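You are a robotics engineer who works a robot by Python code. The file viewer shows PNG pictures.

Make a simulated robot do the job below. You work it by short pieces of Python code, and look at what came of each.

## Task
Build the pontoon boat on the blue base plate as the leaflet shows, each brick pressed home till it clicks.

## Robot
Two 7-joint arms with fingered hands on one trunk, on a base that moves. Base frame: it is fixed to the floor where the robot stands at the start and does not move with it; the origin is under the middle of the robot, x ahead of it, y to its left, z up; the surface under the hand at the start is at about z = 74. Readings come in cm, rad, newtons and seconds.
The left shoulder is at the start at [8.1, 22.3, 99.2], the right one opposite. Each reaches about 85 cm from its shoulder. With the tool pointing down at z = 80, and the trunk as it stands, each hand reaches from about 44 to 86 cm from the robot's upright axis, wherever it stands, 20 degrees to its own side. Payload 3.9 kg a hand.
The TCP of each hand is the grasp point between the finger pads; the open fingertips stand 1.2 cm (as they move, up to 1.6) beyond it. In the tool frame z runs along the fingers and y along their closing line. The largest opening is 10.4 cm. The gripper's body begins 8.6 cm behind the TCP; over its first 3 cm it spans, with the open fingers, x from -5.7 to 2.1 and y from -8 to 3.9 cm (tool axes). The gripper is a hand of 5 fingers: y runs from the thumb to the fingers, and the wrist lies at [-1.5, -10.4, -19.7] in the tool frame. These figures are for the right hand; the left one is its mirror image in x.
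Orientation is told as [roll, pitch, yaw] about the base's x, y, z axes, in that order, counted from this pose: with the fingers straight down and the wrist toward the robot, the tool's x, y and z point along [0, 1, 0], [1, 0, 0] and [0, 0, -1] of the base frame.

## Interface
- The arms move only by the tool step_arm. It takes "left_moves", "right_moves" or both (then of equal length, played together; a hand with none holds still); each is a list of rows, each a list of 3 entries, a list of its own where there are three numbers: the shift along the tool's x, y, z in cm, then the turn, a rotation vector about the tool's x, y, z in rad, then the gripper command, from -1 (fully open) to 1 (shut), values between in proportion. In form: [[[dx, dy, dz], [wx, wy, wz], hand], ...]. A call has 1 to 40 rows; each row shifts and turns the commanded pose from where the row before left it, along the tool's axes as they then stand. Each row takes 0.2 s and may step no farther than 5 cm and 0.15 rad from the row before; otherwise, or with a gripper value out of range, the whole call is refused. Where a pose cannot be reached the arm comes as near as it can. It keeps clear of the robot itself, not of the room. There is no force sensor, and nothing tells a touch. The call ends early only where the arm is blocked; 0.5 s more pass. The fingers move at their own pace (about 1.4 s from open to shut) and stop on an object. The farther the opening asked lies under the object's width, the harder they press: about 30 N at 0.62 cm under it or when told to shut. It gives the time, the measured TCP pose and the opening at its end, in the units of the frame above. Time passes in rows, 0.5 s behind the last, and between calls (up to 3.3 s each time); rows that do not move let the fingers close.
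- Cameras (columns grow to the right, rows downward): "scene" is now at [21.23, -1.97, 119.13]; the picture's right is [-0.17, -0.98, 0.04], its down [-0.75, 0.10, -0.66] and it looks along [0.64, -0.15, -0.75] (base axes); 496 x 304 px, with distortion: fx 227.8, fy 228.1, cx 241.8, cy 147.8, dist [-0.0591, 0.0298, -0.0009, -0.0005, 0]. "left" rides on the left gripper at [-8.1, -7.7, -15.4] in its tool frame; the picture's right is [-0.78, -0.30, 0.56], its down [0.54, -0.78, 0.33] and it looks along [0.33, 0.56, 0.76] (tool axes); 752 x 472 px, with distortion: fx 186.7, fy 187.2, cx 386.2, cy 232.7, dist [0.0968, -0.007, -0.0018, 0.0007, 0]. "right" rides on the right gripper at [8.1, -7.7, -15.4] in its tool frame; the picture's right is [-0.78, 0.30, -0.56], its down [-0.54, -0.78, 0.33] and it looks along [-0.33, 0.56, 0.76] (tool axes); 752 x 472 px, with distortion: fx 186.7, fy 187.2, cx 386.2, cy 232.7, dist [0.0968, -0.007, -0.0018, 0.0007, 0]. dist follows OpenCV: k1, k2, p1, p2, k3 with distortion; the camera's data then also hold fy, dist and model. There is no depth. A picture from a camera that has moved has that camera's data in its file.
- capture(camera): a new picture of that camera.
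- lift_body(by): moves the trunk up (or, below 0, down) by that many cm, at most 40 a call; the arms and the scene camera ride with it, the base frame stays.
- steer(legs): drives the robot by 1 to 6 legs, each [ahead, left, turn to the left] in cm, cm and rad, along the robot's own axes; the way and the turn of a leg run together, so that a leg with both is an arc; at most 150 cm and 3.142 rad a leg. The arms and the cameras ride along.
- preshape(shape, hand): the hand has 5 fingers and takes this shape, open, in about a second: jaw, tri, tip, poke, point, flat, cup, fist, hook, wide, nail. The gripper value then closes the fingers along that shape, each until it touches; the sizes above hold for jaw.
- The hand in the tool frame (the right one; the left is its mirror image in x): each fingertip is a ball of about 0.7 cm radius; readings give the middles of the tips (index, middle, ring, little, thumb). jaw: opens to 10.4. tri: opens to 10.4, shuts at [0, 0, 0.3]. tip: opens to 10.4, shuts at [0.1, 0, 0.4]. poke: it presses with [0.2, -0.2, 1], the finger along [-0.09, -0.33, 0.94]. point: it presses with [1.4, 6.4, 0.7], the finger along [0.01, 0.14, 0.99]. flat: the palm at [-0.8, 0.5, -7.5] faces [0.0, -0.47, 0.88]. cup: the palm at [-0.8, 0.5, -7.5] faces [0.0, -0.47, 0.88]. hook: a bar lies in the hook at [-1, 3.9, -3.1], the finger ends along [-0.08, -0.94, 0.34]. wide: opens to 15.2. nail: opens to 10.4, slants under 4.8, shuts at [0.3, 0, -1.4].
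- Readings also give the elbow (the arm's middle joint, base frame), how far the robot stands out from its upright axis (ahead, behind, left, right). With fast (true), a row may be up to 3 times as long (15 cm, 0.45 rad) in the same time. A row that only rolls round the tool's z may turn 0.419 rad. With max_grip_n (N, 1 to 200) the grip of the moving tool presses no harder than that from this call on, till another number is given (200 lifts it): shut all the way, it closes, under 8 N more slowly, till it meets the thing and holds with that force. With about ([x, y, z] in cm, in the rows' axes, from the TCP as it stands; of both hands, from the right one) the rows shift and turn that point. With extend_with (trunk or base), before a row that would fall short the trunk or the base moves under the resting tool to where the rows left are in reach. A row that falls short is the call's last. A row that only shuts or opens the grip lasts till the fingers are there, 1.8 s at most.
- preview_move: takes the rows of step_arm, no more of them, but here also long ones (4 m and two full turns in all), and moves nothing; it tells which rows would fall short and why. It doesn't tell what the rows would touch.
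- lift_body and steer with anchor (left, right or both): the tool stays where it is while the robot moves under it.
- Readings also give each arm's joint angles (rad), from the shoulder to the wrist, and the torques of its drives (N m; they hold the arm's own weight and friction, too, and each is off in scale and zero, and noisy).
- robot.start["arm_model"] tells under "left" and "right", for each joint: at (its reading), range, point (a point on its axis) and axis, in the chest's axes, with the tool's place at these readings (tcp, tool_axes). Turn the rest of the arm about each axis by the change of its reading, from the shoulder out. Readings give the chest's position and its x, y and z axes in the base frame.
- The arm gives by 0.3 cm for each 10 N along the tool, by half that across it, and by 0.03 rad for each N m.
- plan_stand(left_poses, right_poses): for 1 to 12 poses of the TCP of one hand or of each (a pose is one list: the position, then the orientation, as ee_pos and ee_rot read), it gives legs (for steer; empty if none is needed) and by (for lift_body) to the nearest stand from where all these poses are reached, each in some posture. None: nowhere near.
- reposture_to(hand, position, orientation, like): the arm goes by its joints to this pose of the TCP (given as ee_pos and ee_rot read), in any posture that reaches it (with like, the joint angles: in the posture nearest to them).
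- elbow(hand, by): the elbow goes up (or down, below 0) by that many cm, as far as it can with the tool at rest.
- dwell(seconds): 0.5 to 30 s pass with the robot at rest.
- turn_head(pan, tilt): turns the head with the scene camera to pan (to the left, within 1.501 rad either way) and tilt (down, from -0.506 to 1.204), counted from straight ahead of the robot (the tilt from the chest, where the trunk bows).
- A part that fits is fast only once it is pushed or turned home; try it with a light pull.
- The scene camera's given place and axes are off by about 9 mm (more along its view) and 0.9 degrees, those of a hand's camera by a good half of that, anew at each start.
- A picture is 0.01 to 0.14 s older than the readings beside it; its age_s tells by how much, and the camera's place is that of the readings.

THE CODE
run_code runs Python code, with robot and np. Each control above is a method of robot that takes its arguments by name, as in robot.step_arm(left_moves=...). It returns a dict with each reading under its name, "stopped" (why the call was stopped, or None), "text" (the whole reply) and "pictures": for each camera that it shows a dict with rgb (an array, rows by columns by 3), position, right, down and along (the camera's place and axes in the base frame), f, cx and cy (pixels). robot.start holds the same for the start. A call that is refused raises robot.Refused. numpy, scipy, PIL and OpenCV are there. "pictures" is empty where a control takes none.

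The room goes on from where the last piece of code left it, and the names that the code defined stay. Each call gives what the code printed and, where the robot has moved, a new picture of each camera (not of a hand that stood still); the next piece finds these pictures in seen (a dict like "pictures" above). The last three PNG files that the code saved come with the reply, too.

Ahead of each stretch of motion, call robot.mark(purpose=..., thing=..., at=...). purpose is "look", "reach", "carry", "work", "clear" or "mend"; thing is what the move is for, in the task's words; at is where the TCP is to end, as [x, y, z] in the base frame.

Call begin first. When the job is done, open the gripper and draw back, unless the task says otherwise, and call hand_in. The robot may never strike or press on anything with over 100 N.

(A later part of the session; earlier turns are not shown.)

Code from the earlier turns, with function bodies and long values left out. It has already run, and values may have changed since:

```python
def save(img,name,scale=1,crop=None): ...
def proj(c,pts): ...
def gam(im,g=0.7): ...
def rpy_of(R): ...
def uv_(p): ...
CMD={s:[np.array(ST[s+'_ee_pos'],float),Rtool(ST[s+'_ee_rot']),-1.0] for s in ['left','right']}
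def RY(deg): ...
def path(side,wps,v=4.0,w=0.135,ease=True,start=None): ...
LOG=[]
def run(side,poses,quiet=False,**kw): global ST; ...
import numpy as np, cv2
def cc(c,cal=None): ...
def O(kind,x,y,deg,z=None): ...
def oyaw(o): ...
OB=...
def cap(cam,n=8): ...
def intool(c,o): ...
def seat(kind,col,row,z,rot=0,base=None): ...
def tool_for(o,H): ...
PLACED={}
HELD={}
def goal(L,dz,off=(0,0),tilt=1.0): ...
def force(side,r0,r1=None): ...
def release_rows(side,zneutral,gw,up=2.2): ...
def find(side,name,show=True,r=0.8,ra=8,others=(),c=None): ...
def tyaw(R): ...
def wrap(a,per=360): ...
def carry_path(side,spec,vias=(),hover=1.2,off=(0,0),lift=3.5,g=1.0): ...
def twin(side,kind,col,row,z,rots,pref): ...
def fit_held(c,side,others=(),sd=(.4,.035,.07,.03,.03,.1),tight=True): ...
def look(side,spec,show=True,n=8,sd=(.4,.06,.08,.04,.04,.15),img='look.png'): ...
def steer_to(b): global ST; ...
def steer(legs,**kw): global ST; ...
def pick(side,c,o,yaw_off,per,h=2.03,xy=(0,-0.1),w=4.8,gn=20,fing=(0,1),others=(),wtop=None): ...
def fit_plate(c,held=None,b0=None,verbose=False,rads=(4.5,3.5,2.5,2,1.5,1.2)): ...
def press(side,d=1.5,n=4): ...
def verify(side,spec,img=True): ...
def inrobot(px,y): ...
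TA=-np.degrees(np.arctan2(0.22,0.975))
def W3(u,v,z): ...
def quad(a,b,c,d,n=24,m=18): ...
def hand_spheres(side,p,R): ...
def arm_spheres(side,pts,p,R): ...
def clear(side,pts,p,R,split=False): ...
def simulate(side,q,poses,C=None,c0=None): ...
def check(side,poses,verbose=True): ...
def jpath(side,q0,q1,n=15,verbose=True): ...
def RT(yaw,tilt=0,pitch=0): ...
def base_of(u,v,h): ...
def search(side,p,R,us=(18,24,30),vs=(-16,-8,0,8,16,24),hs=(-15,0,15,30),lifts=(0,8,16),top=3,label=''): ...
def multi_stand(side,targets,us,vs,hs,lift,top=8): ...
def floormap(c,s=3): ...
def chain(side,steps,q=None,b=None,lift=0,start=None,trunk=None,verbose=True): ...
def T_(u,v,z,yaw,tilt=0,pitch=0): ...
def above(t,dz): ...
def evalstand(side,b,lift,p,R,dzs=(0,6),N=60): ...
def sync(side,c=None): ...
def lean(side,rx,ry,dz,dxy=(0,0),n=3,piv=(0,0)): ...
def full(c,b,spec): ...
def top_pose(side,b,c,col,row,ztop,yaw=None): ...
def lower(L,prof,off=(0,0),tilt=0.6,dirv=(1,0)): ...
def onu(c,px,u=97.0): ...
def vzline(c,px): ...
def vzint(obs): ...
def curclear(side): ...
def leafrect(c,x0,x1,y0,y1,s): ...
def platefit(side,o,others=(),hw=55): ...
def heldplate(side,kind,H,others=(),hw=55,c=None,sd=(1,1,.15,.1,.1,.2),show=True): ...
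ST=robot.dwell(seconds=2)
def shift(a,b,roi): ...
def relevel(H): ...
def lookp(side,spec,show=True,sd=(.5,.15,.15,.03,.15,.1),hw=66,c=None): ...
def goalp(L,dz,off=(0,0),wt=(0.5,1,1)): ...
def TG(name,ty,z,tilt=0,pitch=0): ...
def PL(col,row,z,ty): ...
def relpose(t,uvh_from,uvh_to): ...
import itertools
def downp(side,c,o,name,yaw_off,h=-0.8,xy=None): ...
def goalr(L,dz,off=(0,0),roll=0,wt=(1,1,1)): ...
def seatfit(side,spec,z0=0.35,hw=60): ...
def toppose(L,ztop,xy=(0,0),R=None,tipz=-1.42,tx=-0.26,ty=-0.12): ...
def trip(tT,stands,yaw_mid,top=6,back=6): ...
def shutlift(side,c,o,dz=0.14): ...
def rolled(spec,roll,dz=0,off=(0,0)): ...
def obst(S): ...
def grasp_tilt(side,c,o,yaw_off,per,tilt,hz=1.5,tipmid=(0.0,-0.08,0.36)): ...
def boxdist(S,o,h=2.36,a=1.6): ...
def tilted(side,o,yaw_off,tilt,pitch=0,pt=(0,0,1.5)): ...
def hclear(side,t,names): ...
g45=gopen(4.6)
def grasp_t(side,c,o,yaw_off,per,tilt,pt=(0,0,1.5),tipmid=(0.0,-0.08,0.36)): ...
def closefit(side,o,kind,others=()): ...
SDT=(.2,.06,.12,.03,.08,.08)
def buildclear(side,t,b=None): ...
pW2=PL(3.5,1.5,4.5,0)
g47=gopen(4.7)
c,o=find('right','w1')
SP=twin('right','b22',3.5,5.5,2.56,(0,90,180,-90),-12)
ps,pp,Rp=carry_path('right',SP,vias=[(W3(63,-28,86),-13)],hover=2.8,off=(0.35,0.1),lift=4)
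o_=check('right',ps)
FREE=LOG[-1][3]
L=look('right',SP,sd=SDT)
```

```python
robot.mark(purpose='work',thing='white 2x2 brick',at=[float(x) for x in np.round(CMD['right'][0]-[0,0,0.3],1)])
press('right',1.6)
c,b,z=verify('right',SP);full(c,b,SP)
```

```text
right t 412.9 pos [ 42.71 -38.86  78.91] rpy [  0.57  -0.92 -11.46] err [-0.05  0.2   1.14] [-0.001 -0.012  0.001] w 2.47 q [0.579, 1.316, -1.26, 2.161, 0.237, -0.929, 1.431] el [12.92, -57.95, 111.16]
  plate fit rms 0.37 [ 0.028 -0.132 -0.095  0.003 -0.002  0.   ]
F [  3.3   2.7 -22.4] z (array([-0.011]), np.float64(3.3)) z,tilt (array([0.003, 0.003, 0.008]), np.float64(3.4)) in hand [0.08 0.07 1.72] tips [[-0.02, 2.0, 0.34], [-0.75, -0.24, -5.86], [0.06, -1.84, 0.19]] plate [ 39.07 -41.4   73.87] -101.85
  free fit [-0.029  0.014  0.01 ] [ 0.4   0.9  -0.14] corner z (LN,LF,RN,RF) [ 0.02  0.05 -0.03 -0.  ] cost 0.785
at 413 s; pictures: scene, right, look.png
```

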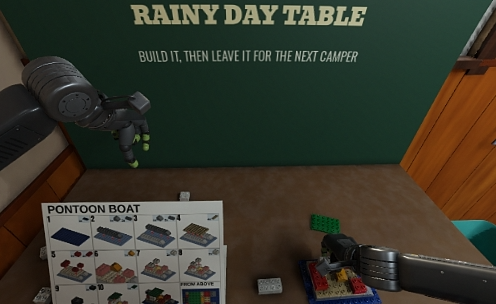

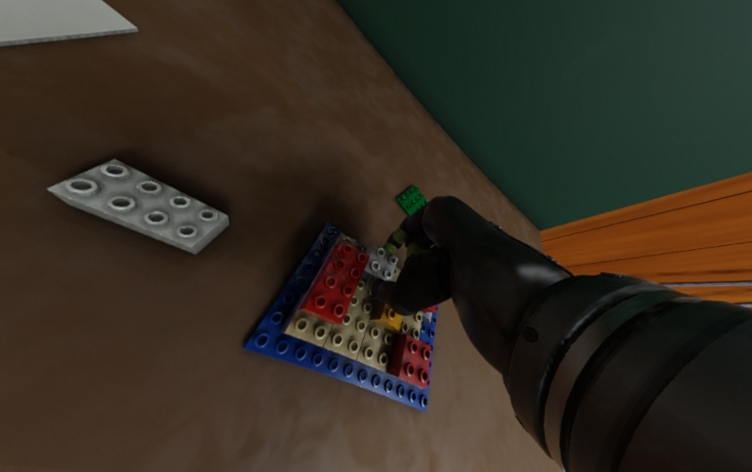

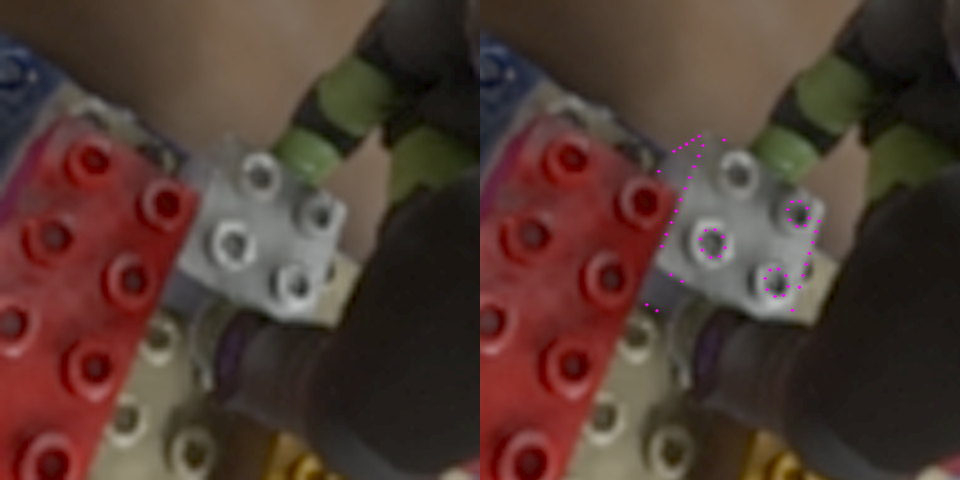

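```python
PLACED['w1']=SP;OB.pop('w1')
p,R,g=CMD['right'];tW2=TG('w2',87.2,75.9)
for S2,S3 in [((27,0,31),(0,-8,5)),((24,0,32),(2,-6,5)),((24,2,28),(-2,-10,8))]:
    print(S2,S3)
    st=[('pre',[(p+[0,0,7],R),T_(56,-28,90,50)]),('base',S2),('in',[above(tW2,10),tW2]),('out',[above(tW2,6),T_(79,2,88,70),T_(76,-10,90,45)]),('base',S3),('pl',[above(pW2,7),pW2])]
    chain('right',st);w,q=chain('left',[('base',S2),('base',S3)],verbose=False);print('left',w[0])
```

```text
(27, 0, 31) (0, -8, 5)
pre 10 arm 28.7 hand 20.2 err 0.000 margin 0.23/0.58 [ 0.92  1.38 -1.13  1.93  1.55 -0.78 -0.28] elz 115
base (27, 0, 31) clear 12.6 tcp uv [79. -6.] 90 yaw 73
in 10 arm 12.1 hand 11.9 err 0.000 margin 0.60/1.01 [ 0.94  0.61 -1.22  1.26  1.4  -0.77 -0.53] elz 103
out 10 arm 12.1 hand 10.8 err 0.000 margin 0.29/0.29 [ 0.8   1.57 -1.14  2.22  0.94 -0.73  0.67] elz 119
base (0, -8, 5) clear 11.7 tcp uv [ 40. -38.] 90 yaw 19
pl 7 arm 30.7 hand 22.5 err 0.000 margin 0.28/0.47 [ 0.7   1.02 -1.21  2.04  0.36 -1.13  1.27] elz 105
left 7.520630656129564
(24, 0, 32) (2, -6, 5)
pre 10 arm 28.7 hand 20.2 err 0.000 margin 0.23/0.58 [ 0.92  1.38 -1.13  1.93  1.55 -0.78 -0.28] elz 115
base (24, 0, 32) clear 13.3 tcp uv [76. -5.] 90 yaw 74
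in 10 arm 12.1 hand 11.4 err 0.000 margin 0.61/0.99 [ 0.95  0.59 -1.19  1.14  1.48 -0.8  -0.66] elz 103
out 10 arm 12.1 hand 10.8 err 0.000 margin 0.39/0.39 [ 0.83  1.55 -1.14  2.13  1.03 -0.71  0.57] elz 118
base (2, -6, 5) clear 11.7 tcp uv [ 44. -39.] 90 yaw 18
pl 7 arm 30.7 hand 22.5 err 0.000 margin 0.27/0.41 [ 0.67  1.11 -1.24  2.1   0.34 -1.09  1.31] elz 107
left 7.506815727127352
(24, 2, 28) (-2, -10, 8)
pre 10 arm 28.7 hand 20.2 err 0.000 margin 0.23/0.58 [ 0.92  1.38 -1.13  1.93  1.55 -0.78 -0.28] elz 115
base (24, 2, 28) clear 13.4 tcp uv [76. -7.] 90 yaw 70
in 10 arm 12.1 hand 10.9 err 0.000 margin 0.61/0.94 [ 0.97  0.54 -1.19  1.1   1.5  -0.82 -0.72] elz 103
out 10 arm 12.1 hand 10.8 err 0.000 margin 0.43/0.43 [ 0.86  1.49 -1.13  2.08  1.1  -0.73  0.45] elz 117
base (-2, -10, 8) clear 11.7 tcp uv [ 43. -39.] 90 yaw 25
pl 7 arm 30.7 hand 22.5 err 0.000 margin 0.35/0.50 [ 0.72  1.   -1.22  2.01  0.37 -1.16  1.3 ] elz 105
left 7.497660446144652
at 413 s; pictures: none, as the robot has not moved
```

```python
robot.mark(purpose='clear',thing='white 2x2 brick',at=[float(x) for x in np.round(W3(56,-28,90),1)])
rows=release_rows('right',78.8,4.3);p,R,g=rows[-1]
ps=rows+path('right',[(p+[0,0,4.5],R,g),T_(56,-28,90,50)+(g47,)],start=rows[-1]);run('right',ps)
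robot.mark(purpose='reach',thing='white 2x2 brick',at=[float(x) for x in np.round(tW2[0],1)])
steer([steer_to(base_of(23.5,1,29))]);sync('right')
ps=path('right',[T_(79.5,10,86,84)+(g47,),above(tW2,4.2)+(g47,)]);o_=check('right',ps);assert o_[:,:2].min()>4
run('right',ps,max_grip_n=10);FREE=LOG[-1][3]
c,o=find('right','w2');print(np.round(intool(c,o)[0],2),c['tips'][[0,4]].tolist())
```

```text
right t 417.1 pos [ 48.37 -39.54  89.93] rpy [ 0.11 -0.11 37.18] err [-0.12  0.12 -0.07] [ 0.003 -0.    -0.002] w 4.61 q [0.874, 1.384, -1.091, 1.944, 1.532, -0.768, -0.267] el [13.62, -58.7, 115.07]
steer stopped: None base [22.93 -4.03] 16.4 uv [23.2  1.1]
left t 419.1 pos [ 71.86  23.59 109.16] rpy [-0.34  0.    0.74] err [-0.03  0.    0.16] [-0.006 -0.     0.01 ] w 4.58 q [1.466, 0.63, -1.093, 1.716, 1.086, -1.491, 0.7] el [39.59, 42.83, 116.74]
right t 419.1 pos [ 72.09 -23.03  89.9 ] rpy [ 0.29 -0.11 58.56] err [ 0.22 -0.11 -0.1 ] [ 0.004  0.003 -0.005] w 4.61 q [0.874, 1.384, -1.091, 1.944, 1.534, -0.768, -0.267] el [46.29, -53.74, 114.79]
clear arm 12.2 hand 11.3 | end arm 12.2 hand 11.9 | ikerr 0.000 margin 0.60 q end [ 1.01  0.59 -1.16  1.21  1.46 -0.89 -0.61] elbow z 104
right t 421.9 pos [81.73 -2.47 80.18] rpy [ 0.29  0.11 74.66] err [-0.02  0.05  0.08] [-0.001  0.005  0.003] w 4.61 q [1.011, 0.583, -1.168, 1.197, 1.464, -0.888, -0.62] el [58.84, -33.99, 104.05]
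w2 [81.82 -2.36 73.96] -15.8 med 2.2 rms 0.27
[-0.1   0.03  6.22] [[0.1, 2.99, 0.45], [-0.02, -3.04, 0.21]]
at 422 s; pictures: scene, right, left, find.png
```

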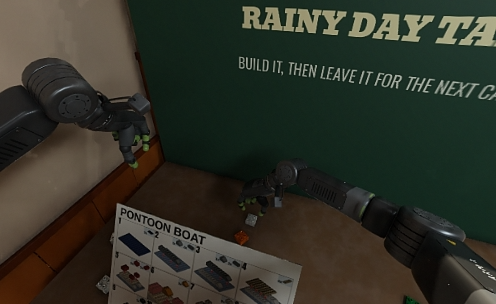

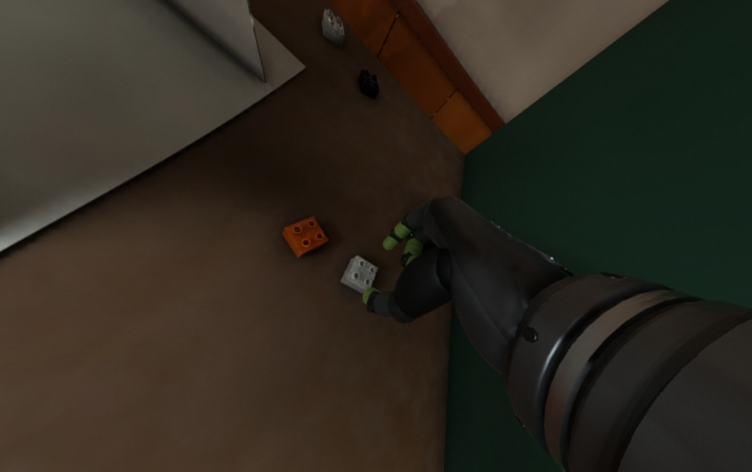

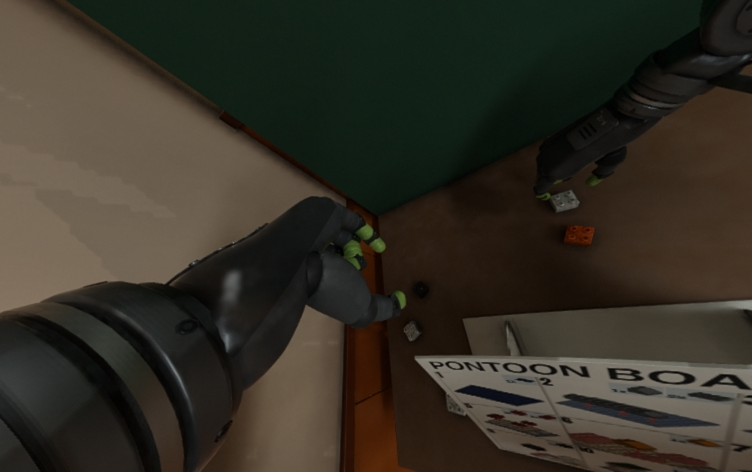

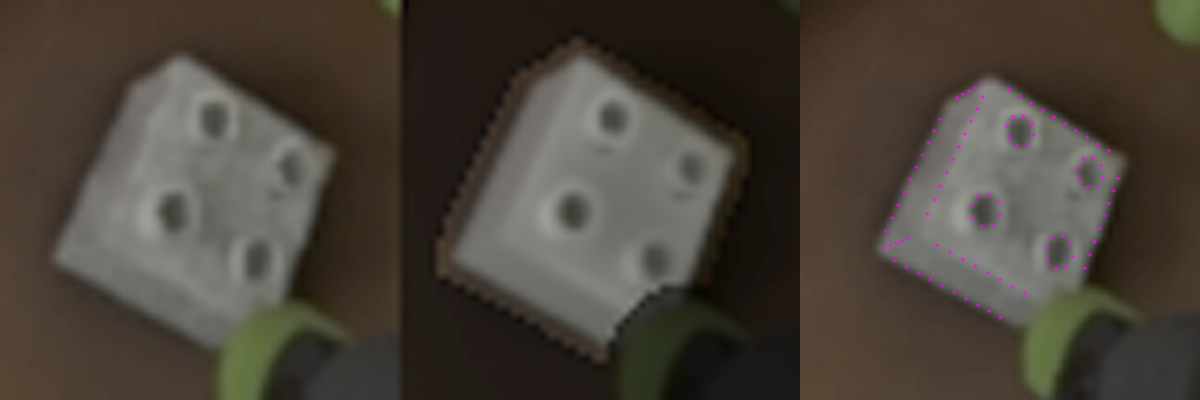

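```python
o2=pick('right',c,o,90,90,h=1.92,xy=(0,-0.1),w=4.6,gn=10,fing=(0,))
SP=twin('right','b22',3.5,1.5,2.56,(0,90,180,-90),-12);print(SP)
pp,Rp=tool_for(seat(*SP),HELD['right']);Rp=RY(tyaw(Rp));print(buildclear('right',(pp,Rp)))
assert ST['right_grip_width']>2
robot.mark(purpose='carry',thing='white 2x2 brick',at=[float(x) for x in np.round(pp,1)])
cur=(CMD['right'][0],CMD['right'][1])
ps=path('right',[above(cur,5)+(1,),T_(79,3,87,70)+(1,),T_(77,-7,90,42)+(1,)]);o_=check('right',ps);assert o_[:,:2].min()>4
assert run('right',ps,max_grip_n=10)
steer([steer_to(base_of(-2,-10,8))]);sync('right')
c=cap('right');oh,Sh=fit_held(c,'right',sd=SDT);HELD['right']=intool(c,oh);b,S=fit_plate(c,oh);OB['base']=O('base',b[1][0],b[1][1],oyaw(b))
pp,Rp=tool_for(seat(*SP),HELD['right']);Rp=RY(tyaw(Rp));pp=pp+OB['base'][2]@[0.3,-0.25,2.8]
ps=path('right',[(pp+[0,0,3],Rp,1),(pp,Rp,1)],v=3);o_=check('right',ps)
run('right',ps,max_grip_n=10);FREE=LOG[-1][3]
L=look('right',SP,sd=SDT)
```

```text
right t 424.3 pos [81.68 -2.52 75.92] rpy [ 0.17  0.   74.08] err [-0.19 -0.09  0.1 ] [0.001 0.003 0.003] w 2.86 q [0.951, 0.532, -1.159, 1.094, 1.464, -0.824, -0.698] el [58.2, -32.49, 102.67]
in hand [-0.09 -0.17  1.97] yaw rel 1.0 tilt [0.7 0. ] z 73.99 tips [[0.04, 1.81, 0.37], [0.02, -2.36, 0.26]] med 2.4
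('b22', 3.5, 1.5, 2.56, 0)
[(np.float64(1.7), 'w1', 9), (np.float64(1.9), 'r24', 9), (np.float64(2.4), 'ye', 9)]
clear arm 12.2 hand 10.2 | end arm 18.4 hand 10.4 | ikerr 0.000 margin 0.45 q end [ 0.84  1.38 -1.07  2.07  0.99 -0.85  0.6 ] elbow z 115
right t 427.8 pos [ 73.6  -23.77  90.01] rpy [-0.11  0.   29.51] err [-0.01  0.02  0.01] [-0.002 -0.001  0.004] w 2.75 q [0.819, 1.374, -1.047, 2.07, 0.972, -0.859, 0.604] el [46.24, -53.56, 114.35]
steer stopped: None base [-4.15 -9.42] -4.7 uv [ -2.  -10.1]
left t 430.5 pos [ 51.33  -1.24 109.24] rpy [ -0.34   0.06 -20.4 ] err [-0.14  0.02  0.24] [-0.005  0.003  0.009] w 4.58 q [1.468, 0.63, -1.093, 1.716, 1.086, -1.491, 0.7] el [28.26, 28.46, 116.45]
right t 430.5 pos [ 35.99 -45.98  89.64] rpy [-0.11 -0.23  8.37] err [-0.04  0.11 -0.36] [-0.001 -0.004  0.003] w 2.74 q [0.815, 1.372, -1.051, 2.066, 0.967, -0.855, 0.606] el [0.01, -63.74, 114.14]
  plate fit rms 0.36 [0.13  0.181 0.021 0.001 0.    0.035]
clear arm 32.1 hand 24.2 | end arm 32.1 hand 24.2 | ikerr 0.000 margin 0.35 q end [ 0.7   1.04 -1.12  2.09  0.43 -1.18  1.2 ] elbow z 106
right t 432.8 pos [ 36.24 -37.65  82.08] rpy [ 0.11 -0.06 -8.82] err [-0.16  0.05  0.21] [ 0.002 -0.001  0.001] w 2.64 q [0.674, 1.031, -1.098, 2.086, 0.422, -1.187, 1.189] el [5.59, -59.48, 105.1]
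  plate fit rms 0.39 [-0.004 -0.003  0.039  0.    -0.    -0.001]
offset [ 0.324 -0.298  2.942] deg [0.17 0.18 3.27] | if centred z=2.96 [ 0.31 -0.31] | in hand [-0.16 -0.09  1.94] med 4.1 | plate [ 39.19 -41.23  74.  ] -99.91 2.7 | camTCP [ 36.36 -37.65  82.08] | tips [[0.03, 1.96, 0.36], [-0.95, -0.22, -5.82], [-0.03, -2.25, 0.36]]
at 433 s; pictures: scene, right, left, held.png, look.png
```

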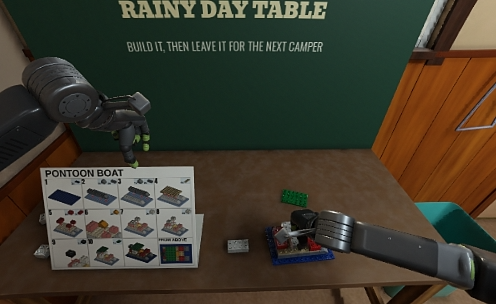

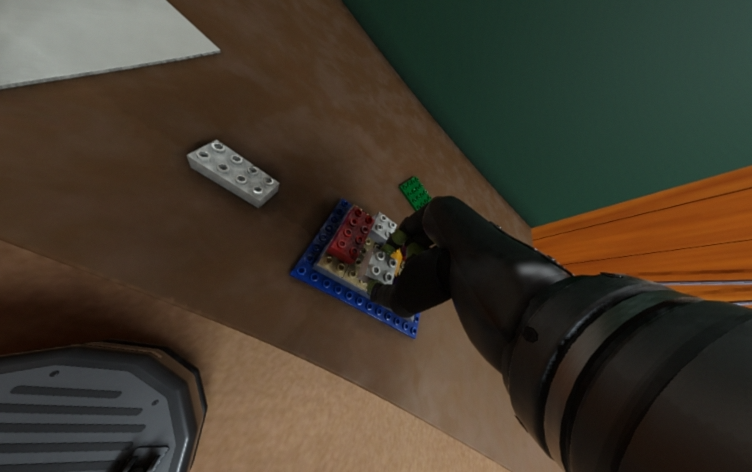

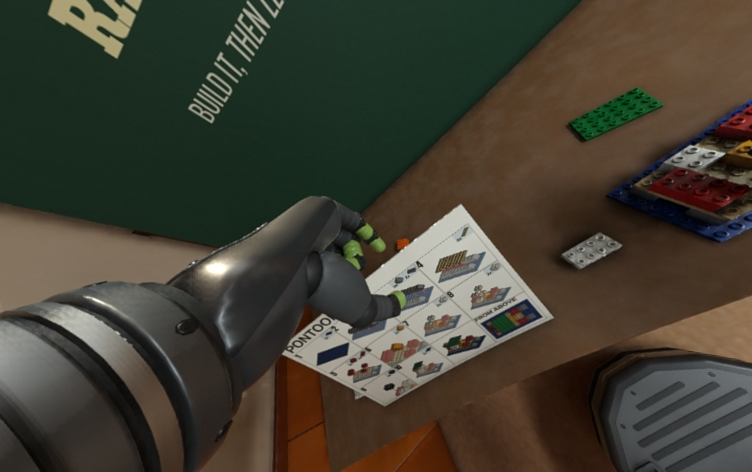

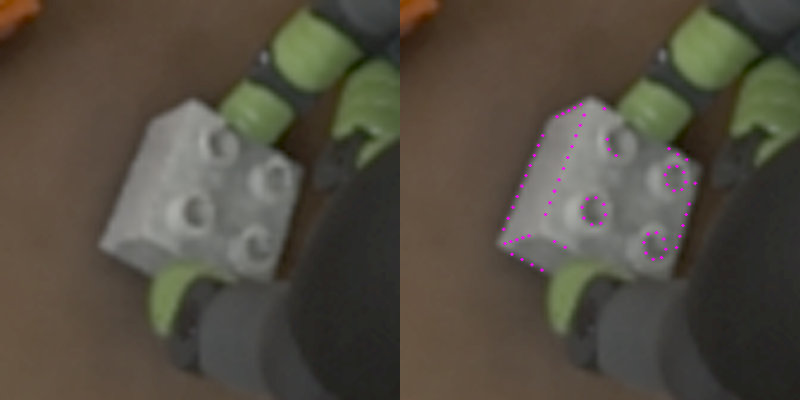

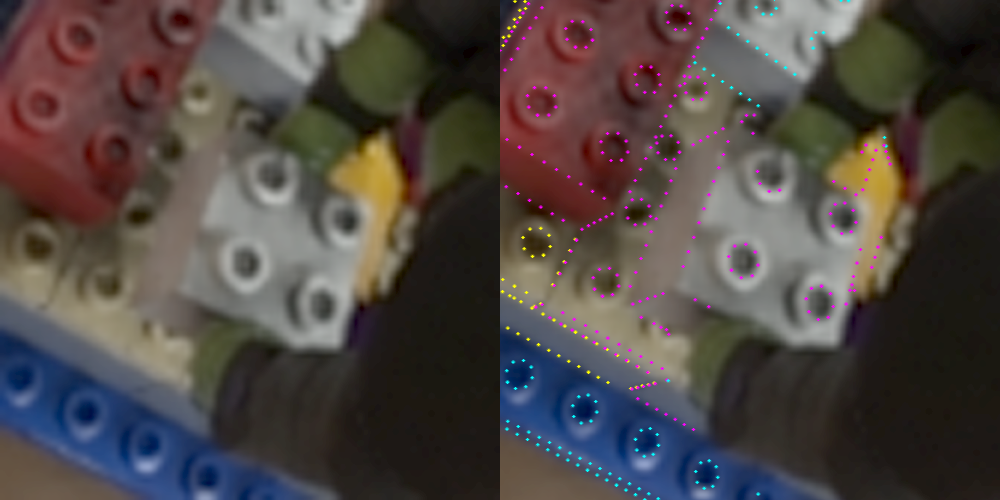

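```python
run('right',[goal(L,z,off=xy,tilt=0.6)+(1.0,) for z,xy in ((2.5,(0.28,-0.25)),(1.6,(0.22,-0.2)),(0.85,(0.15,-0.12)))],max_grip_n=10)
print(force('right',FREE)[0]);L=look('right',SP,sd=SDT)
```

```text
right t 433.9 pos [ 36.75 -37.55  79.99] rpy [  0.23   0.06 -12.03] err [0.13 0.01 0.21] [ 0.006 -0.002  0.002] w 2.64 q [0.66, 0.991, -1.129, 2.042, 0.361, -1.199, 1.258] el [6.01, -58.96, 104.41]
[ 1.4  0.6 -1.5]
  plate fit rms 0.40 [ 0.033 -0.025 -0.063  0.002 -0.001  0.003]
offset [ 0.096 -0.086  0.909] deg [ 0.45  0.1  -0.87] | if centred z=0.93 [ 0.09 -0.09] | in hand [-0.16 -0.06  1.98] med 3.5 | plate [ 39.23 -41.25  73.9 ] -99.74 2.9 | camTCP [ 36.6  -37.5   79.99] | tips [[0.03, 1.96, 0.36], [-0.95, -0.22, -5.82], [-0.03, -2.17, 0.28]]
at 434 s; pictures: scene, right, look.png
```

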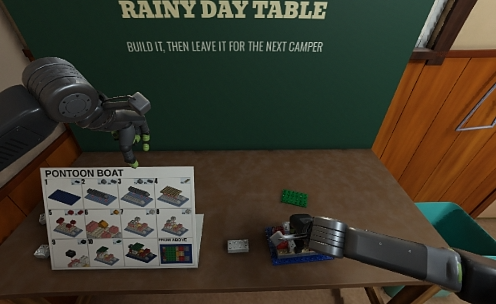

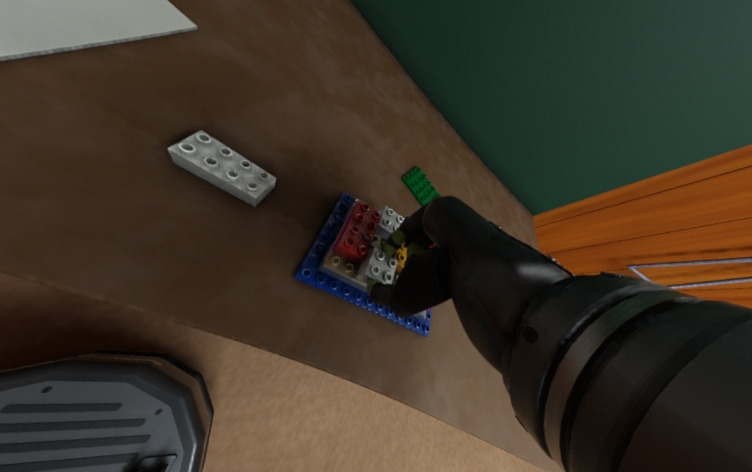

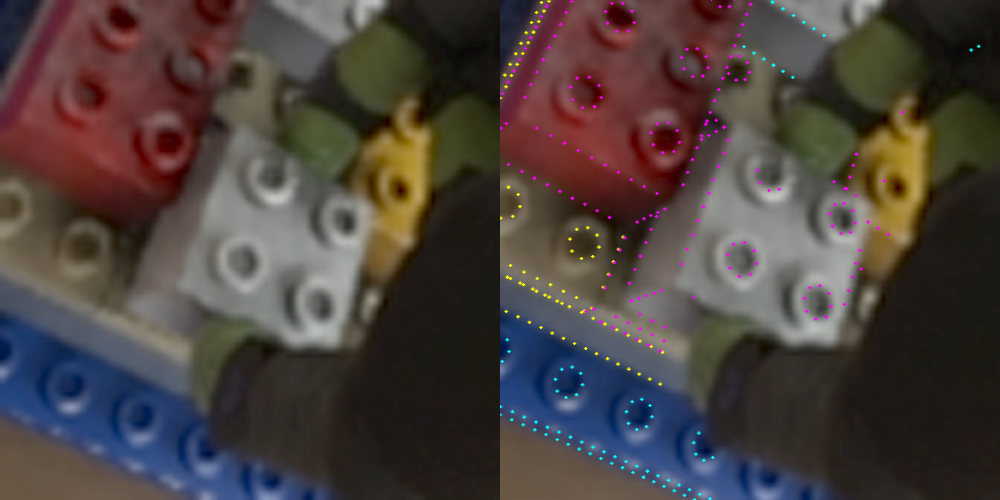

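```python
run('right',[goal(L,z,off=xy,tilt=0.6)+(1.0,) for z,xy in ((0.65,(0.03,-0.02)),(0.45,(0.01,0.0)),(0.25,(0.0,0.0)))],max_grip_n=10)
print(force('right',FREE)[0]);L=look('right',SP,sd=SDT)
```

```text
right t 435.0 pos [ 36.81 -37.5   79.44] rpy [ -0.17   0.57 -11.29] err [ 0.08 -0.02  0.32] [ 0.001  0.003 -0.   ] w 2.64 q [0.66, 0.983, -1.133, 2.023, 0.37, -1.183, 1.241] el [6.21, -59.0, 104.0]
[ 0.5  0.5 -2.9]
  plate fit rms 0.41 [ 0.057 -0.04   0.032  0.001 -0.001 -0.   ]
offset [ 0.047 -0.006  0.344] deg [ 0.14 -0.63 -0.37] | if centred z=0.39 [ 0.02 -0.03] | in hand [-0.17 -0.05  1.98] med 4.3 | plate [ 39.28 -41.29  73.99] -99.75 3.1 | camTCP [ 36.76 -37.48  79.52] | tips [[0.03, 1.96, 0.36], [-0.95, -0.22, -5.82], [-0.03, -2.17, 0.28]]
at 435 s; pictures: scene, right, look.png
```

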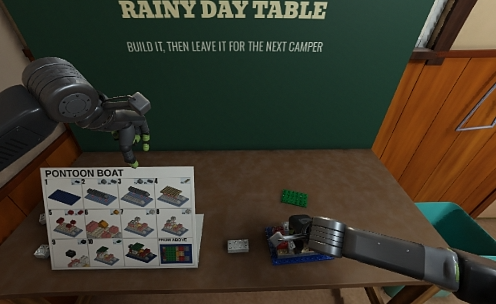

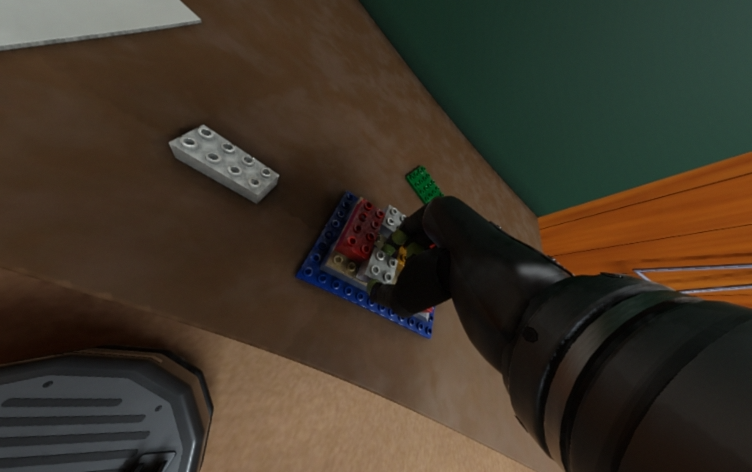

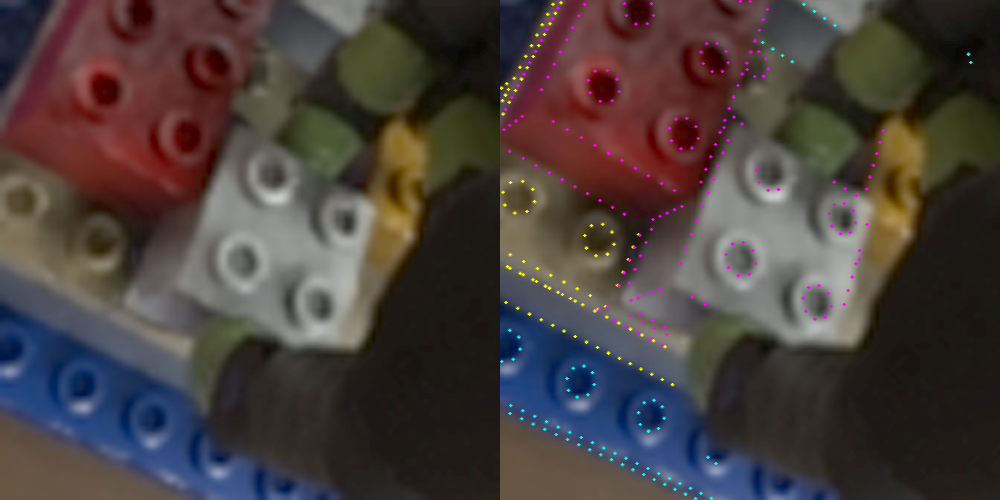

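```python
robot.mark(purpose='work',thing='white 2x2 brick',at=[float(x) for x in np.round(CMD['right'][0]-[0,0,0.3],1)])
press('right',1.5)
c,b,z=verify('right',SP);full(c,b,SP)
```

```text
right t 436.4 pos [ 36.68 -37.45  78.91] rpy [  0.     0.17 -11.29] err [-0.05  0.03  1.29] [ 0.002 -0.004 -0.   ] w 2.16 q [0.646, 0.977, -1.133, 2.005, 0.353, -1.164, 1.243] el [6.16, -58.71, 103.64]
  plate fit rms 0.39 [-0.084 -0.225 -0.063  0.002  0.001  0.   ]
F [  4.4  -0.7 -17.9] z (array([0.017]), np.float64(3.1)) z,tilt (array([0.01 , 0.026, 0.002]), np.float64(3.2)) in hand [-0.15 -0.04  1.8 ] tips [[0.03, 1.96, 0.36], [-0.9, -0.26, -5.89], [-0.04, -2.1, 0.31]] plate [ 39.2  -41.52  73.9 ] -99.75
  free fit [0.003 0.026 0.012] [ 1.36 -0.08  0.04] corner z (LN,LF,RN,RF) [-0.03  0.05 -0.02  0.05] cost 0.704
at 436 s; pictures: scene, right, left, look.png
```

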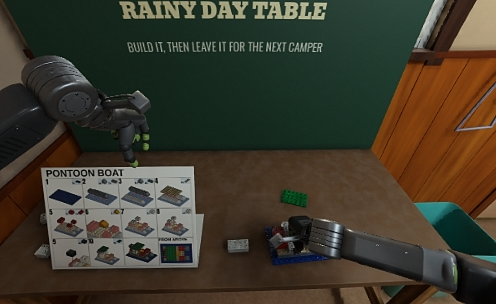

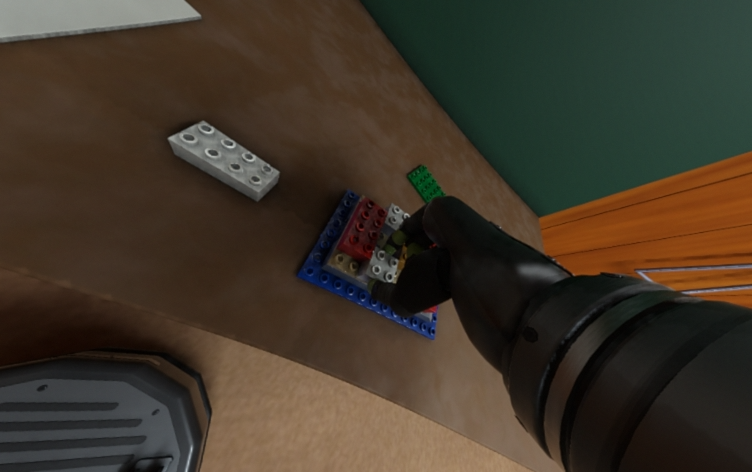

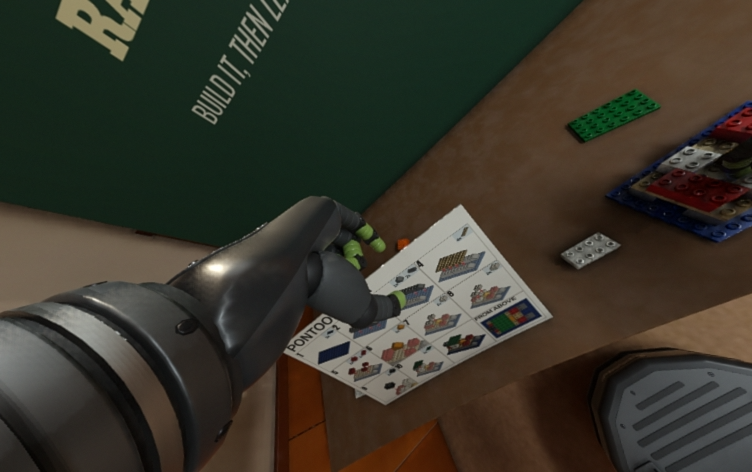

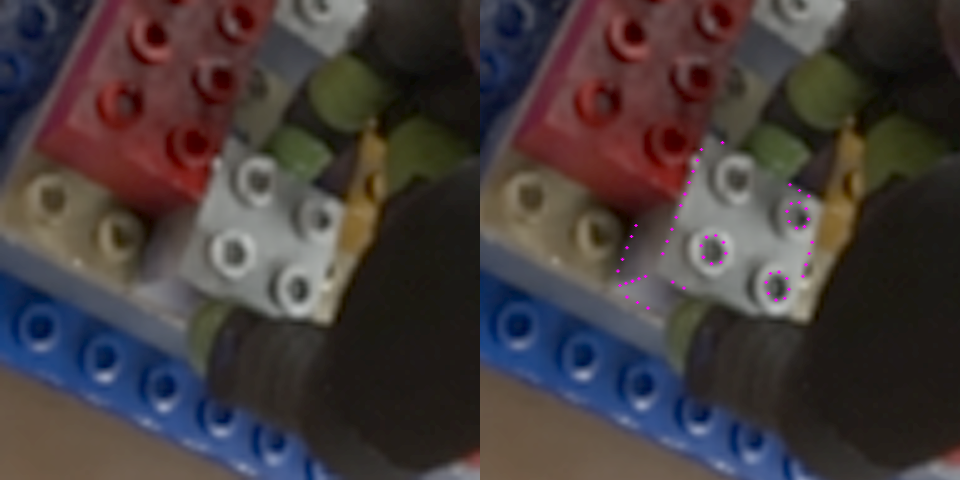

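```python
PLACED['w2']=SP;OB.pop('w2')
sync('left')
def cornersearch(t,stands,mid,top=4):
    res=[];u,v=uv_(t[0])
    for s in stands:
        st=[('base',s),('in',mid+[above(t,13),above(t,5),t])]
        w,q=chain('left',st,verbose=False)
        if w[2]<0.02: res.append((min(w[0]/10,w[3]),s,np.round(w,2),np.round(q,2)))
    res.sort(key=lambda r:-r[0])
    for r_ in res[:top]: print(r_[1:])
t4w=tilted('left',OB['w4'],0,0);print('w4',oyaw(OB['w4'])-TA,hclear('left',t4w,['w3','bk']))
cornersearch(t4w,itertools.product((-8,-3,2),(-4,2,8),(-5,5,15)),[T_(47,42,104,-7)])
for yo,tl in ((0,-12),(0,-20),(-90,12),(-90,20)):
    t=tilted('left',OB['w3'],yo,tl);print('w3',round(oyaw(OB['w3'])+yo-TA),tl,hclear('left',t,['bk']))
    cornersearch(t,itertools.product((5,11,17),(-4,3,10),(-5,5,15)),[T_(58,50,105,oyaw(OB['w3'])+yo-TA,tl)],top=2)
for yo,tl in ((0,0),(0,-15),(-90,0),(-90,10)):
    t=tilted('left',OB['bk'],yo,tl);print('bk',round(oyaw(OB['bk'])+yo-TA),tl,hclear('left',t,[]))
    cornersearch(t,itertools.product((12,18,24),(-4,3,10),(-15,-5,5)),[T_(66,46,105,oyaw(OB['bk'])+yo-TA,tl)],top=2)
```

```text
w4 -7.268184044496991 env 2.8(#3) w3 7.9(#12) bk 14.8(#9)
((-8, 8, 15), array([7.85, 2.75, 0.  , 0.55]), array([ 1.  ,  0.53, -1.15,  0.93,  1.14, -0.69, -0.06]))
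((-3, 8, 15), array([6.22, 2.74, 0.  , 0.54]), array([ 0.92,  0.7 , -1.18,  1.22,  1.04, -0.69,  0.13]))
((-8, 2, 15), array([7.85, 2.77, 0.  , 0.54]), array([ 1.02,  0.51, -1.06,  0.72,  1.32, -0.71, -0.38]))
((-3, 2, 15), array([7.85, 2.78, 0.  , 0.53]), array([ 0.93,  0.71, -1.11,  1.06,  1.24, -0.68, -0.16]))
w3 28 -12 env 2.5(#5) bk 6.1(#10)
((5, 3, 15), array([7.36, 1.96, 0.  , 0.52]), array([ 0.99,  0.57, -1.06,  0.71,  1.09, -0.62,  0.39]))
((11, -4, 15), array([7.33, 1.96, 0.  , 0.52]), array([ 0.92,  0.74, -1.  ,  0.77,  1.28, -0.61,  0.18]))
w3 28 -20 env 4.3(#5) bk 6.1(#10)
((5, 3, 15), array([7.36, 4.21, 0.  , 0.53]), array([ 0.96,  0.57, -0.94,  0.64,  1.31, -0.6 ,  0.16]))
((11, 3, 15), array([7.33, 4.21, 0.  , 0.52]), array([ 0.83,  0.81, -1.02,  1.04,  1.22, -0.56,  0.45]))
w3 -62 12 env 2.8(#0) bk 4.9(#10)
((11, 10, 15), array([2.79, 2.82, 0.  , 0.54]), array([ 0.94,  0.63, -0.98,  0.81,  1.73, -1.03, -1.58]))
((17, 3, 15), array([2.79, 2.82, 0.  , 0.54]), array([ 0.88,  0.8 , -0.94,  0.84,  1.85, -1.08, -1.72]))
w3 -62 20 env 4.1(#0) bk 4.9(#10)
((5, 10, 15), array([4.1 , 4.13, 0.  , 0.5 ]), array([ 1.02,  0.46, -0.94,  0.54,  1.72, -0.95, -1.79]))
((17, 3, 15), array([4.1 , 4.13, 0.  , 0.54]), array([ 0.79,  0.88, -0.96,  1.02,  1.88, -0.9 , -1.75]))
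bk 33 0 env 2.0(#0)
((18, 10, -5), array([0.4 , 0.44, 0.  , 0.33]), array([ 0.82,  1.13, -1.31,  1.62,  0.49, -1.01,  1.53]))
((24, 10, 5), array([0.39, 0.44, 0.  , 0.28]), array([ 0.83,  1.02, -1.32,  1.7 ,  0.43, -1.07,  1.48]))
bk 33 -15 env 4.3(#0)
((18, 3, 5), array([3.66, 3.01, 0.  , 0.51]), array([ 0.77,  1.02, -1.13,  1.33,  0.75, -0.61,  1.16]))
((12, 3, -5), array([3.65, 3.06, 0.  , 0.5 ]), array([ 0.77,  1.12, -1.16,  1.23,  0.84, -0.54,  1.2 ]))
bk -57 0 env 5.5(#0)
((24, 3, 5), array([5.51, 5.54, 0.  , 0.52]), array([ 0.81,  0.94, -0.96,  0.93,  1.93, -1.1 , -1.46]))
((18, 3, -5), array([5.51, 5.54, 0.  , 0.52]), array([ 0.78,  1.02, -0.96,  0.78,  2.06, -1.09, -1.53]))
bk -57 10 env 7.3(#5)
((18, 3, 5), array([7.34, 6.39, 0.  , 0.53]), array([ 0.86,  0.84, -0.94,  0.83,  1.85, -0.99, -1.54]))
((24, 3, 5), array([6.13, 6.38, 0.  , 0.52]), array([ 0.74,  1.06, -1.02,  1.16,  1.95, -0.84, -1.47]))
at 436 s; pictures: none, as the robot has not moved
```

```python
parkR=T_(46,-42,99,35)
robot.mark(purpose='clear',thing='white 2x2 brick',at=[float(x) for x in np.round(parkR[0],1)])
rows=release_rows('right',78.7,4.2);p,R,g=rows[-1]
ps=rows+path('right',[(p+[0,0,5],R,g),parkR+(g,)],start=rows[-1]);check('right',ps);run('right',ps)
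t4w=tilted('left',OB['w4'],0,-5);print(hclear('left',t4w,['w3']))
robot.mark(purpose='reach',thing='white 2x2 brick',at=[float(x) for x in np.round(t4w[0],1)])
steer([steer_to(base_of(-3,2,14))]);sync('left')
ps=path('left',[T_(47,44,104,-7,-5)+(g47,),above(t4w,16)+(g47,),above(t4w,4.2)+(g47,)]);o_=check('left',ps)
assert o_[:,:2].min()>2.5
run('left',ps,max_grip_n=10);curclear('left');FREE=LOG[-1][3]
c,o=find('left','w4');print('tips in brick',np.round((c['tp']+c['tips']@c['tR'].T-o[1])@o[2],2)[[0,4]].tolist())
```

```text
clear arm 30.5 hand 22.3 | end arm 50.6 hand 37.9 | ikerr 0.000 margin 0.35 q end [ 0.97  1.49 -0.93  1.92  1.58 -0.96 -0.07] elbow z 118
right t 440.3 pos [ 35.77 -51.29  99.38] rpy [ 0.06  0.17 22.17] err [ 0.13 -0.17  0.38] [-0.     0.003 -0.002] w 4.18 q [0.946, 1.492, -0.897, 1.929, 1.567, -0.967, -0.058] el [-2.51, -64.36, 117.63]
env 3.6(#3) w3 7.5(#12)
steer stopped: None base [-2.49  2.95] 1.4 uv [-3.1  2.3]
left t 442.3 pos [ 51.75  16.54 109.65] rpy [ -0.23  -0.11 -14.32] err [ 0.2  -0.53  0.09] [ 0.001  0.001 -0.   ] w 4.58 q [1.473, 0.628, -1.089, 1.714, 1.089, -1.496, 0.7] el [25.98, 43.37, 116.99]
right t 442.3 pos [ 41.5  -34.71  99.62] rpy [ 0.06  0.17 28.07] err [ 0.01 -0.4   0.62] [-0.001  0.003 -0.005] w 4.18 q [0.949, 1.492, -0.894, 1.929, 1.571, -0.974, -0.058] el [4.75, -52.0, 117.49]
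clear arm 11.0 hand 3.1 | end arm 12.7 hand 3.6 | ikerr 0.000 margin 0.53 q end [ 0.94  0.78 -1.04  1.13  1.35 -0.78 -0.18] elbow z 105
left t 445.8 pos [56.45 35.83 79.91] rpy [ -5.21   0.29 -20.05] err [ 0.02  0.01 -0.11] [-0.002  0.006 -0.001] w 4.68 q [0.935, 0.775, -1.031, 1.108, 1.36, -0.785, -0.208] el [18.29, 47.04, 104.83]
now clear arm 12.7 hand 3.6
w4 [56.05 35.76 73.96] -19.5 med 3.0 rms 0.28
tips in brick [[3.31, 0.1, 5.41], [-2.84, 0.19, 5.53]]
at 446 s; pictures: scene, right, left, find.png
```

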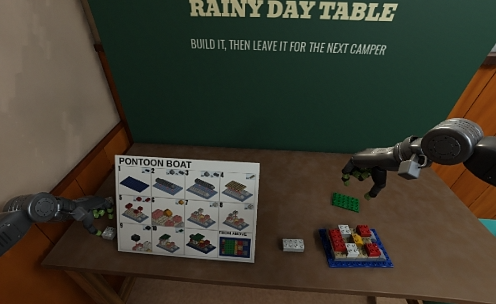

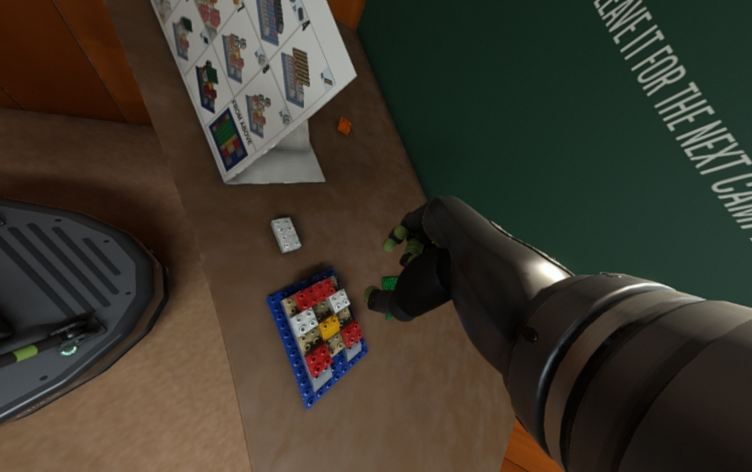

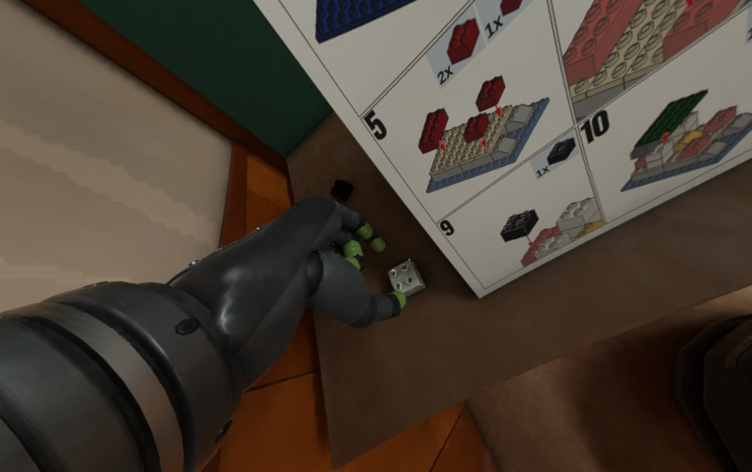

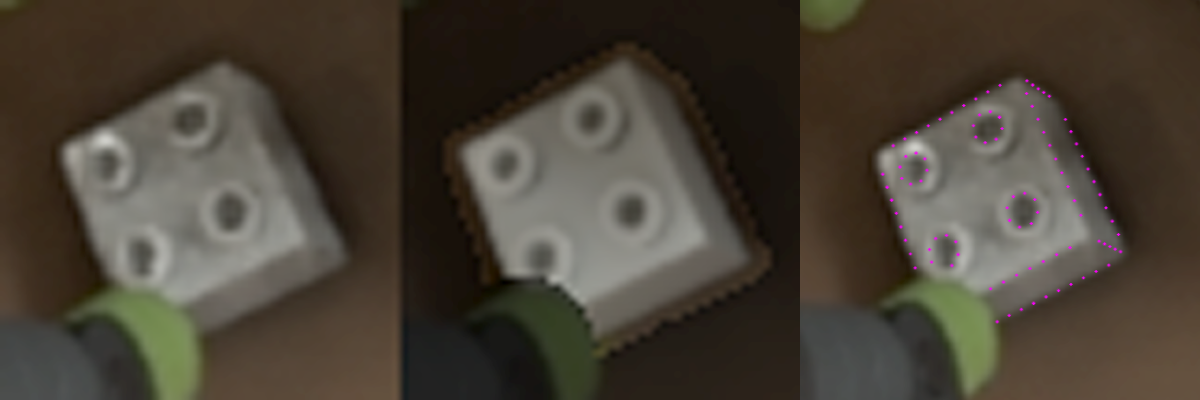

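```python
cL=c
pg,Rg=grasp_t('left',c,o,0,90,-5,pt=(0,0,1.5))
ps=path('left',[(pg+[0,0,2.0],Rg,g45),(pg,Rg,g45)],v=2.2)
run('left',ps+[(pg,Rg,1.0)],max_grip_n=10)
o2=closefit('left',o,'b22')
# rectified view of the leaflet
k=cc(cL);vs=np.linspace(42.3,14,1130);ss=np.linspace(0.62,0,750)
P=np.array([[W3(41+15*s,v_,74.5+26.1*s) for v_ in vs[[0,-1]]] for s in ss]);G=P[:,:1]+(P[:,1:]-P[:,:1])*np.linspace(0,1,1130)[None,:,None]
uv=proj(k,G.reshape(-1,3)).reshape(750,1130,2).astype(np.float32)
save(gam(cv2.remap(cL['rgb'],uv[...,0],uv[...,1],cv2.INTER_CUBIC),.8),'leaf.png')
```

```text
left t 448.6 pos [56.04 35.78 75.95] rpy [ -5.21   0.23 -19.54] err [-0.16  0.03 -0.1 ] [-0.002  0.005 -0.004] w 2.61 q [0.883, 0.726, -1.025, 1.026, 1.365, -0.717, -0.264] el [18.37, 46.14, 103.12]
[ 0.33 -0.12  2.01] [56.06 35.98 73.93] -19.8 tips in brick [[2.15, -0.06, 1.6], [-2.05, -0.2, 1.68]] 2.61 med 3.7
at 449 s; pictures: scene, left, held.png, leaf.png
```

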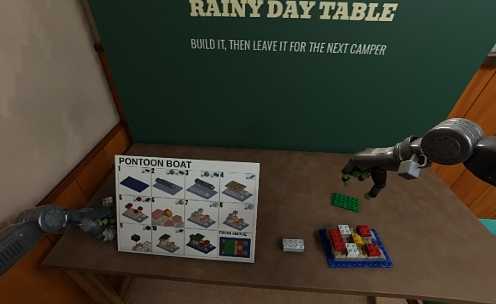

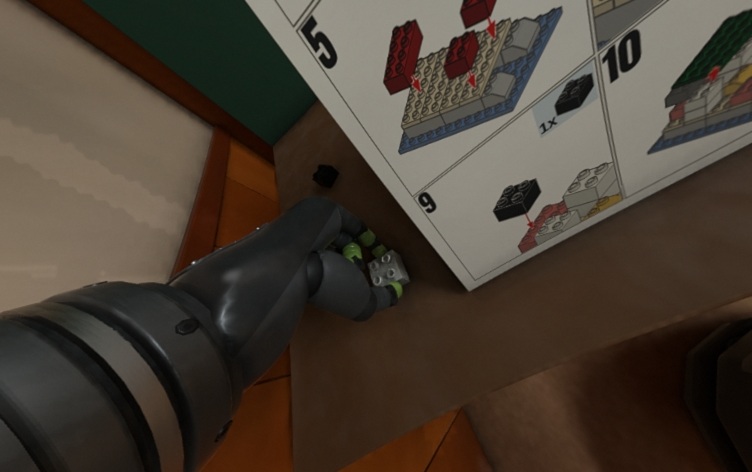

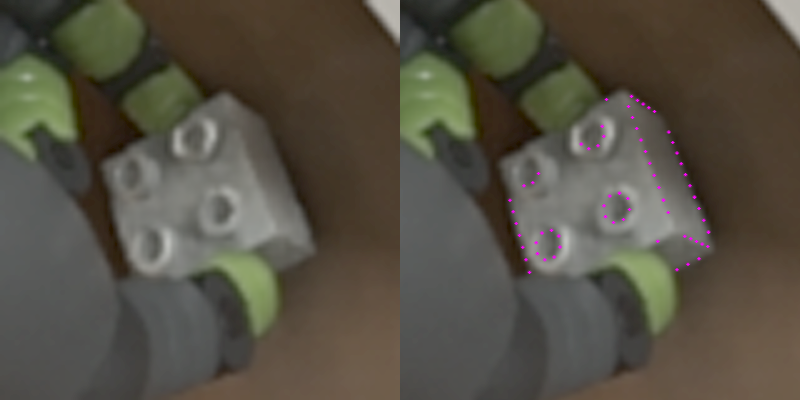

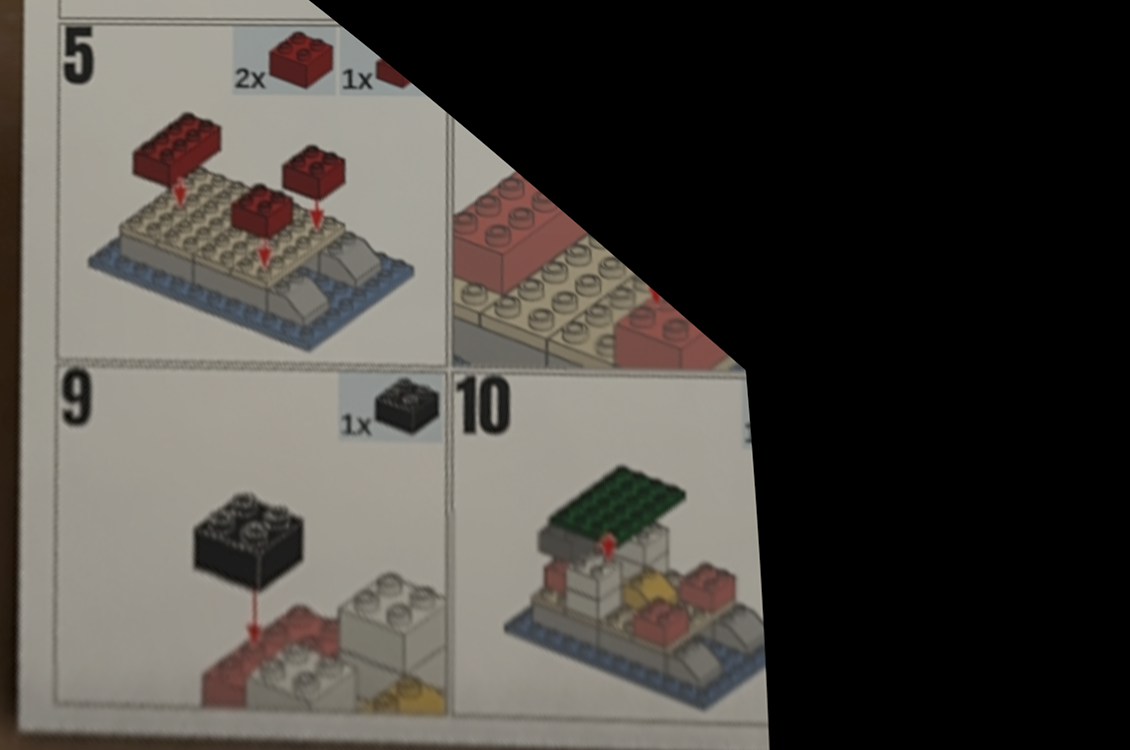

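```python
def ltwin(kind,col,row,z,pref):
    return min([(kind,col,row,z,r) for r in (0,90,180,-90)],key=lambda s:abs(wrap(np.degrees(rpy_of(tool_for(seat(*s),HELD['left'])[1]))[2]-pref)))
SP=ltwin('b22',3.5,5.5,4.48,-12);pW=tool_for(seat(*SP),HELD['left']);print(SP,np.round(np.degrees(rpy_of(pW[1])),1),buildclear('left',pW))
robot.mark(purpose='carry',thing='white 2x2 brick',at=[float(x) for x in np.round(pW[0],1)])
cur=(pg,Rg);A=(-9,-26,-6)
up=[above(cur,12),T_(45,46,98,0,-5),T_(45,36,106,12,-5)]
w,q=chain('left',[('up',up),('base',A),('pl',[T_(48,-22,94,-2,-5),above(pW,6),pW])]);assert min(w[:2])>2.5
```

```text
('b22', 3.5, 5.5, 4.48, 90) [-5.2  0.4 -9.5] [(np.float64(4.2), 'w1', 4), (np.float64(4.4), 'r24', 4), (np.float64(4.7), 'w2', 8)]
up 11 arm 10.0 hand 3.0 err 0.000 margin 0.55/0.55 [ 1.34  0.82 -1.02  1.77  1.04 -1.45  0.81] elz 114
base (-9, -26, -6) clear 6.3 tcp uv [ 48. -11.] 106 yaw -8
pl 10 arm 19.5 hand 10.9 err 0.000 margin 0.56/0.66 [ 1.07  0.26 -1.31  1.26  0.48 -1.19  1.27] elz 103
at 449 s; pictures: none, as the robot has not moved
```

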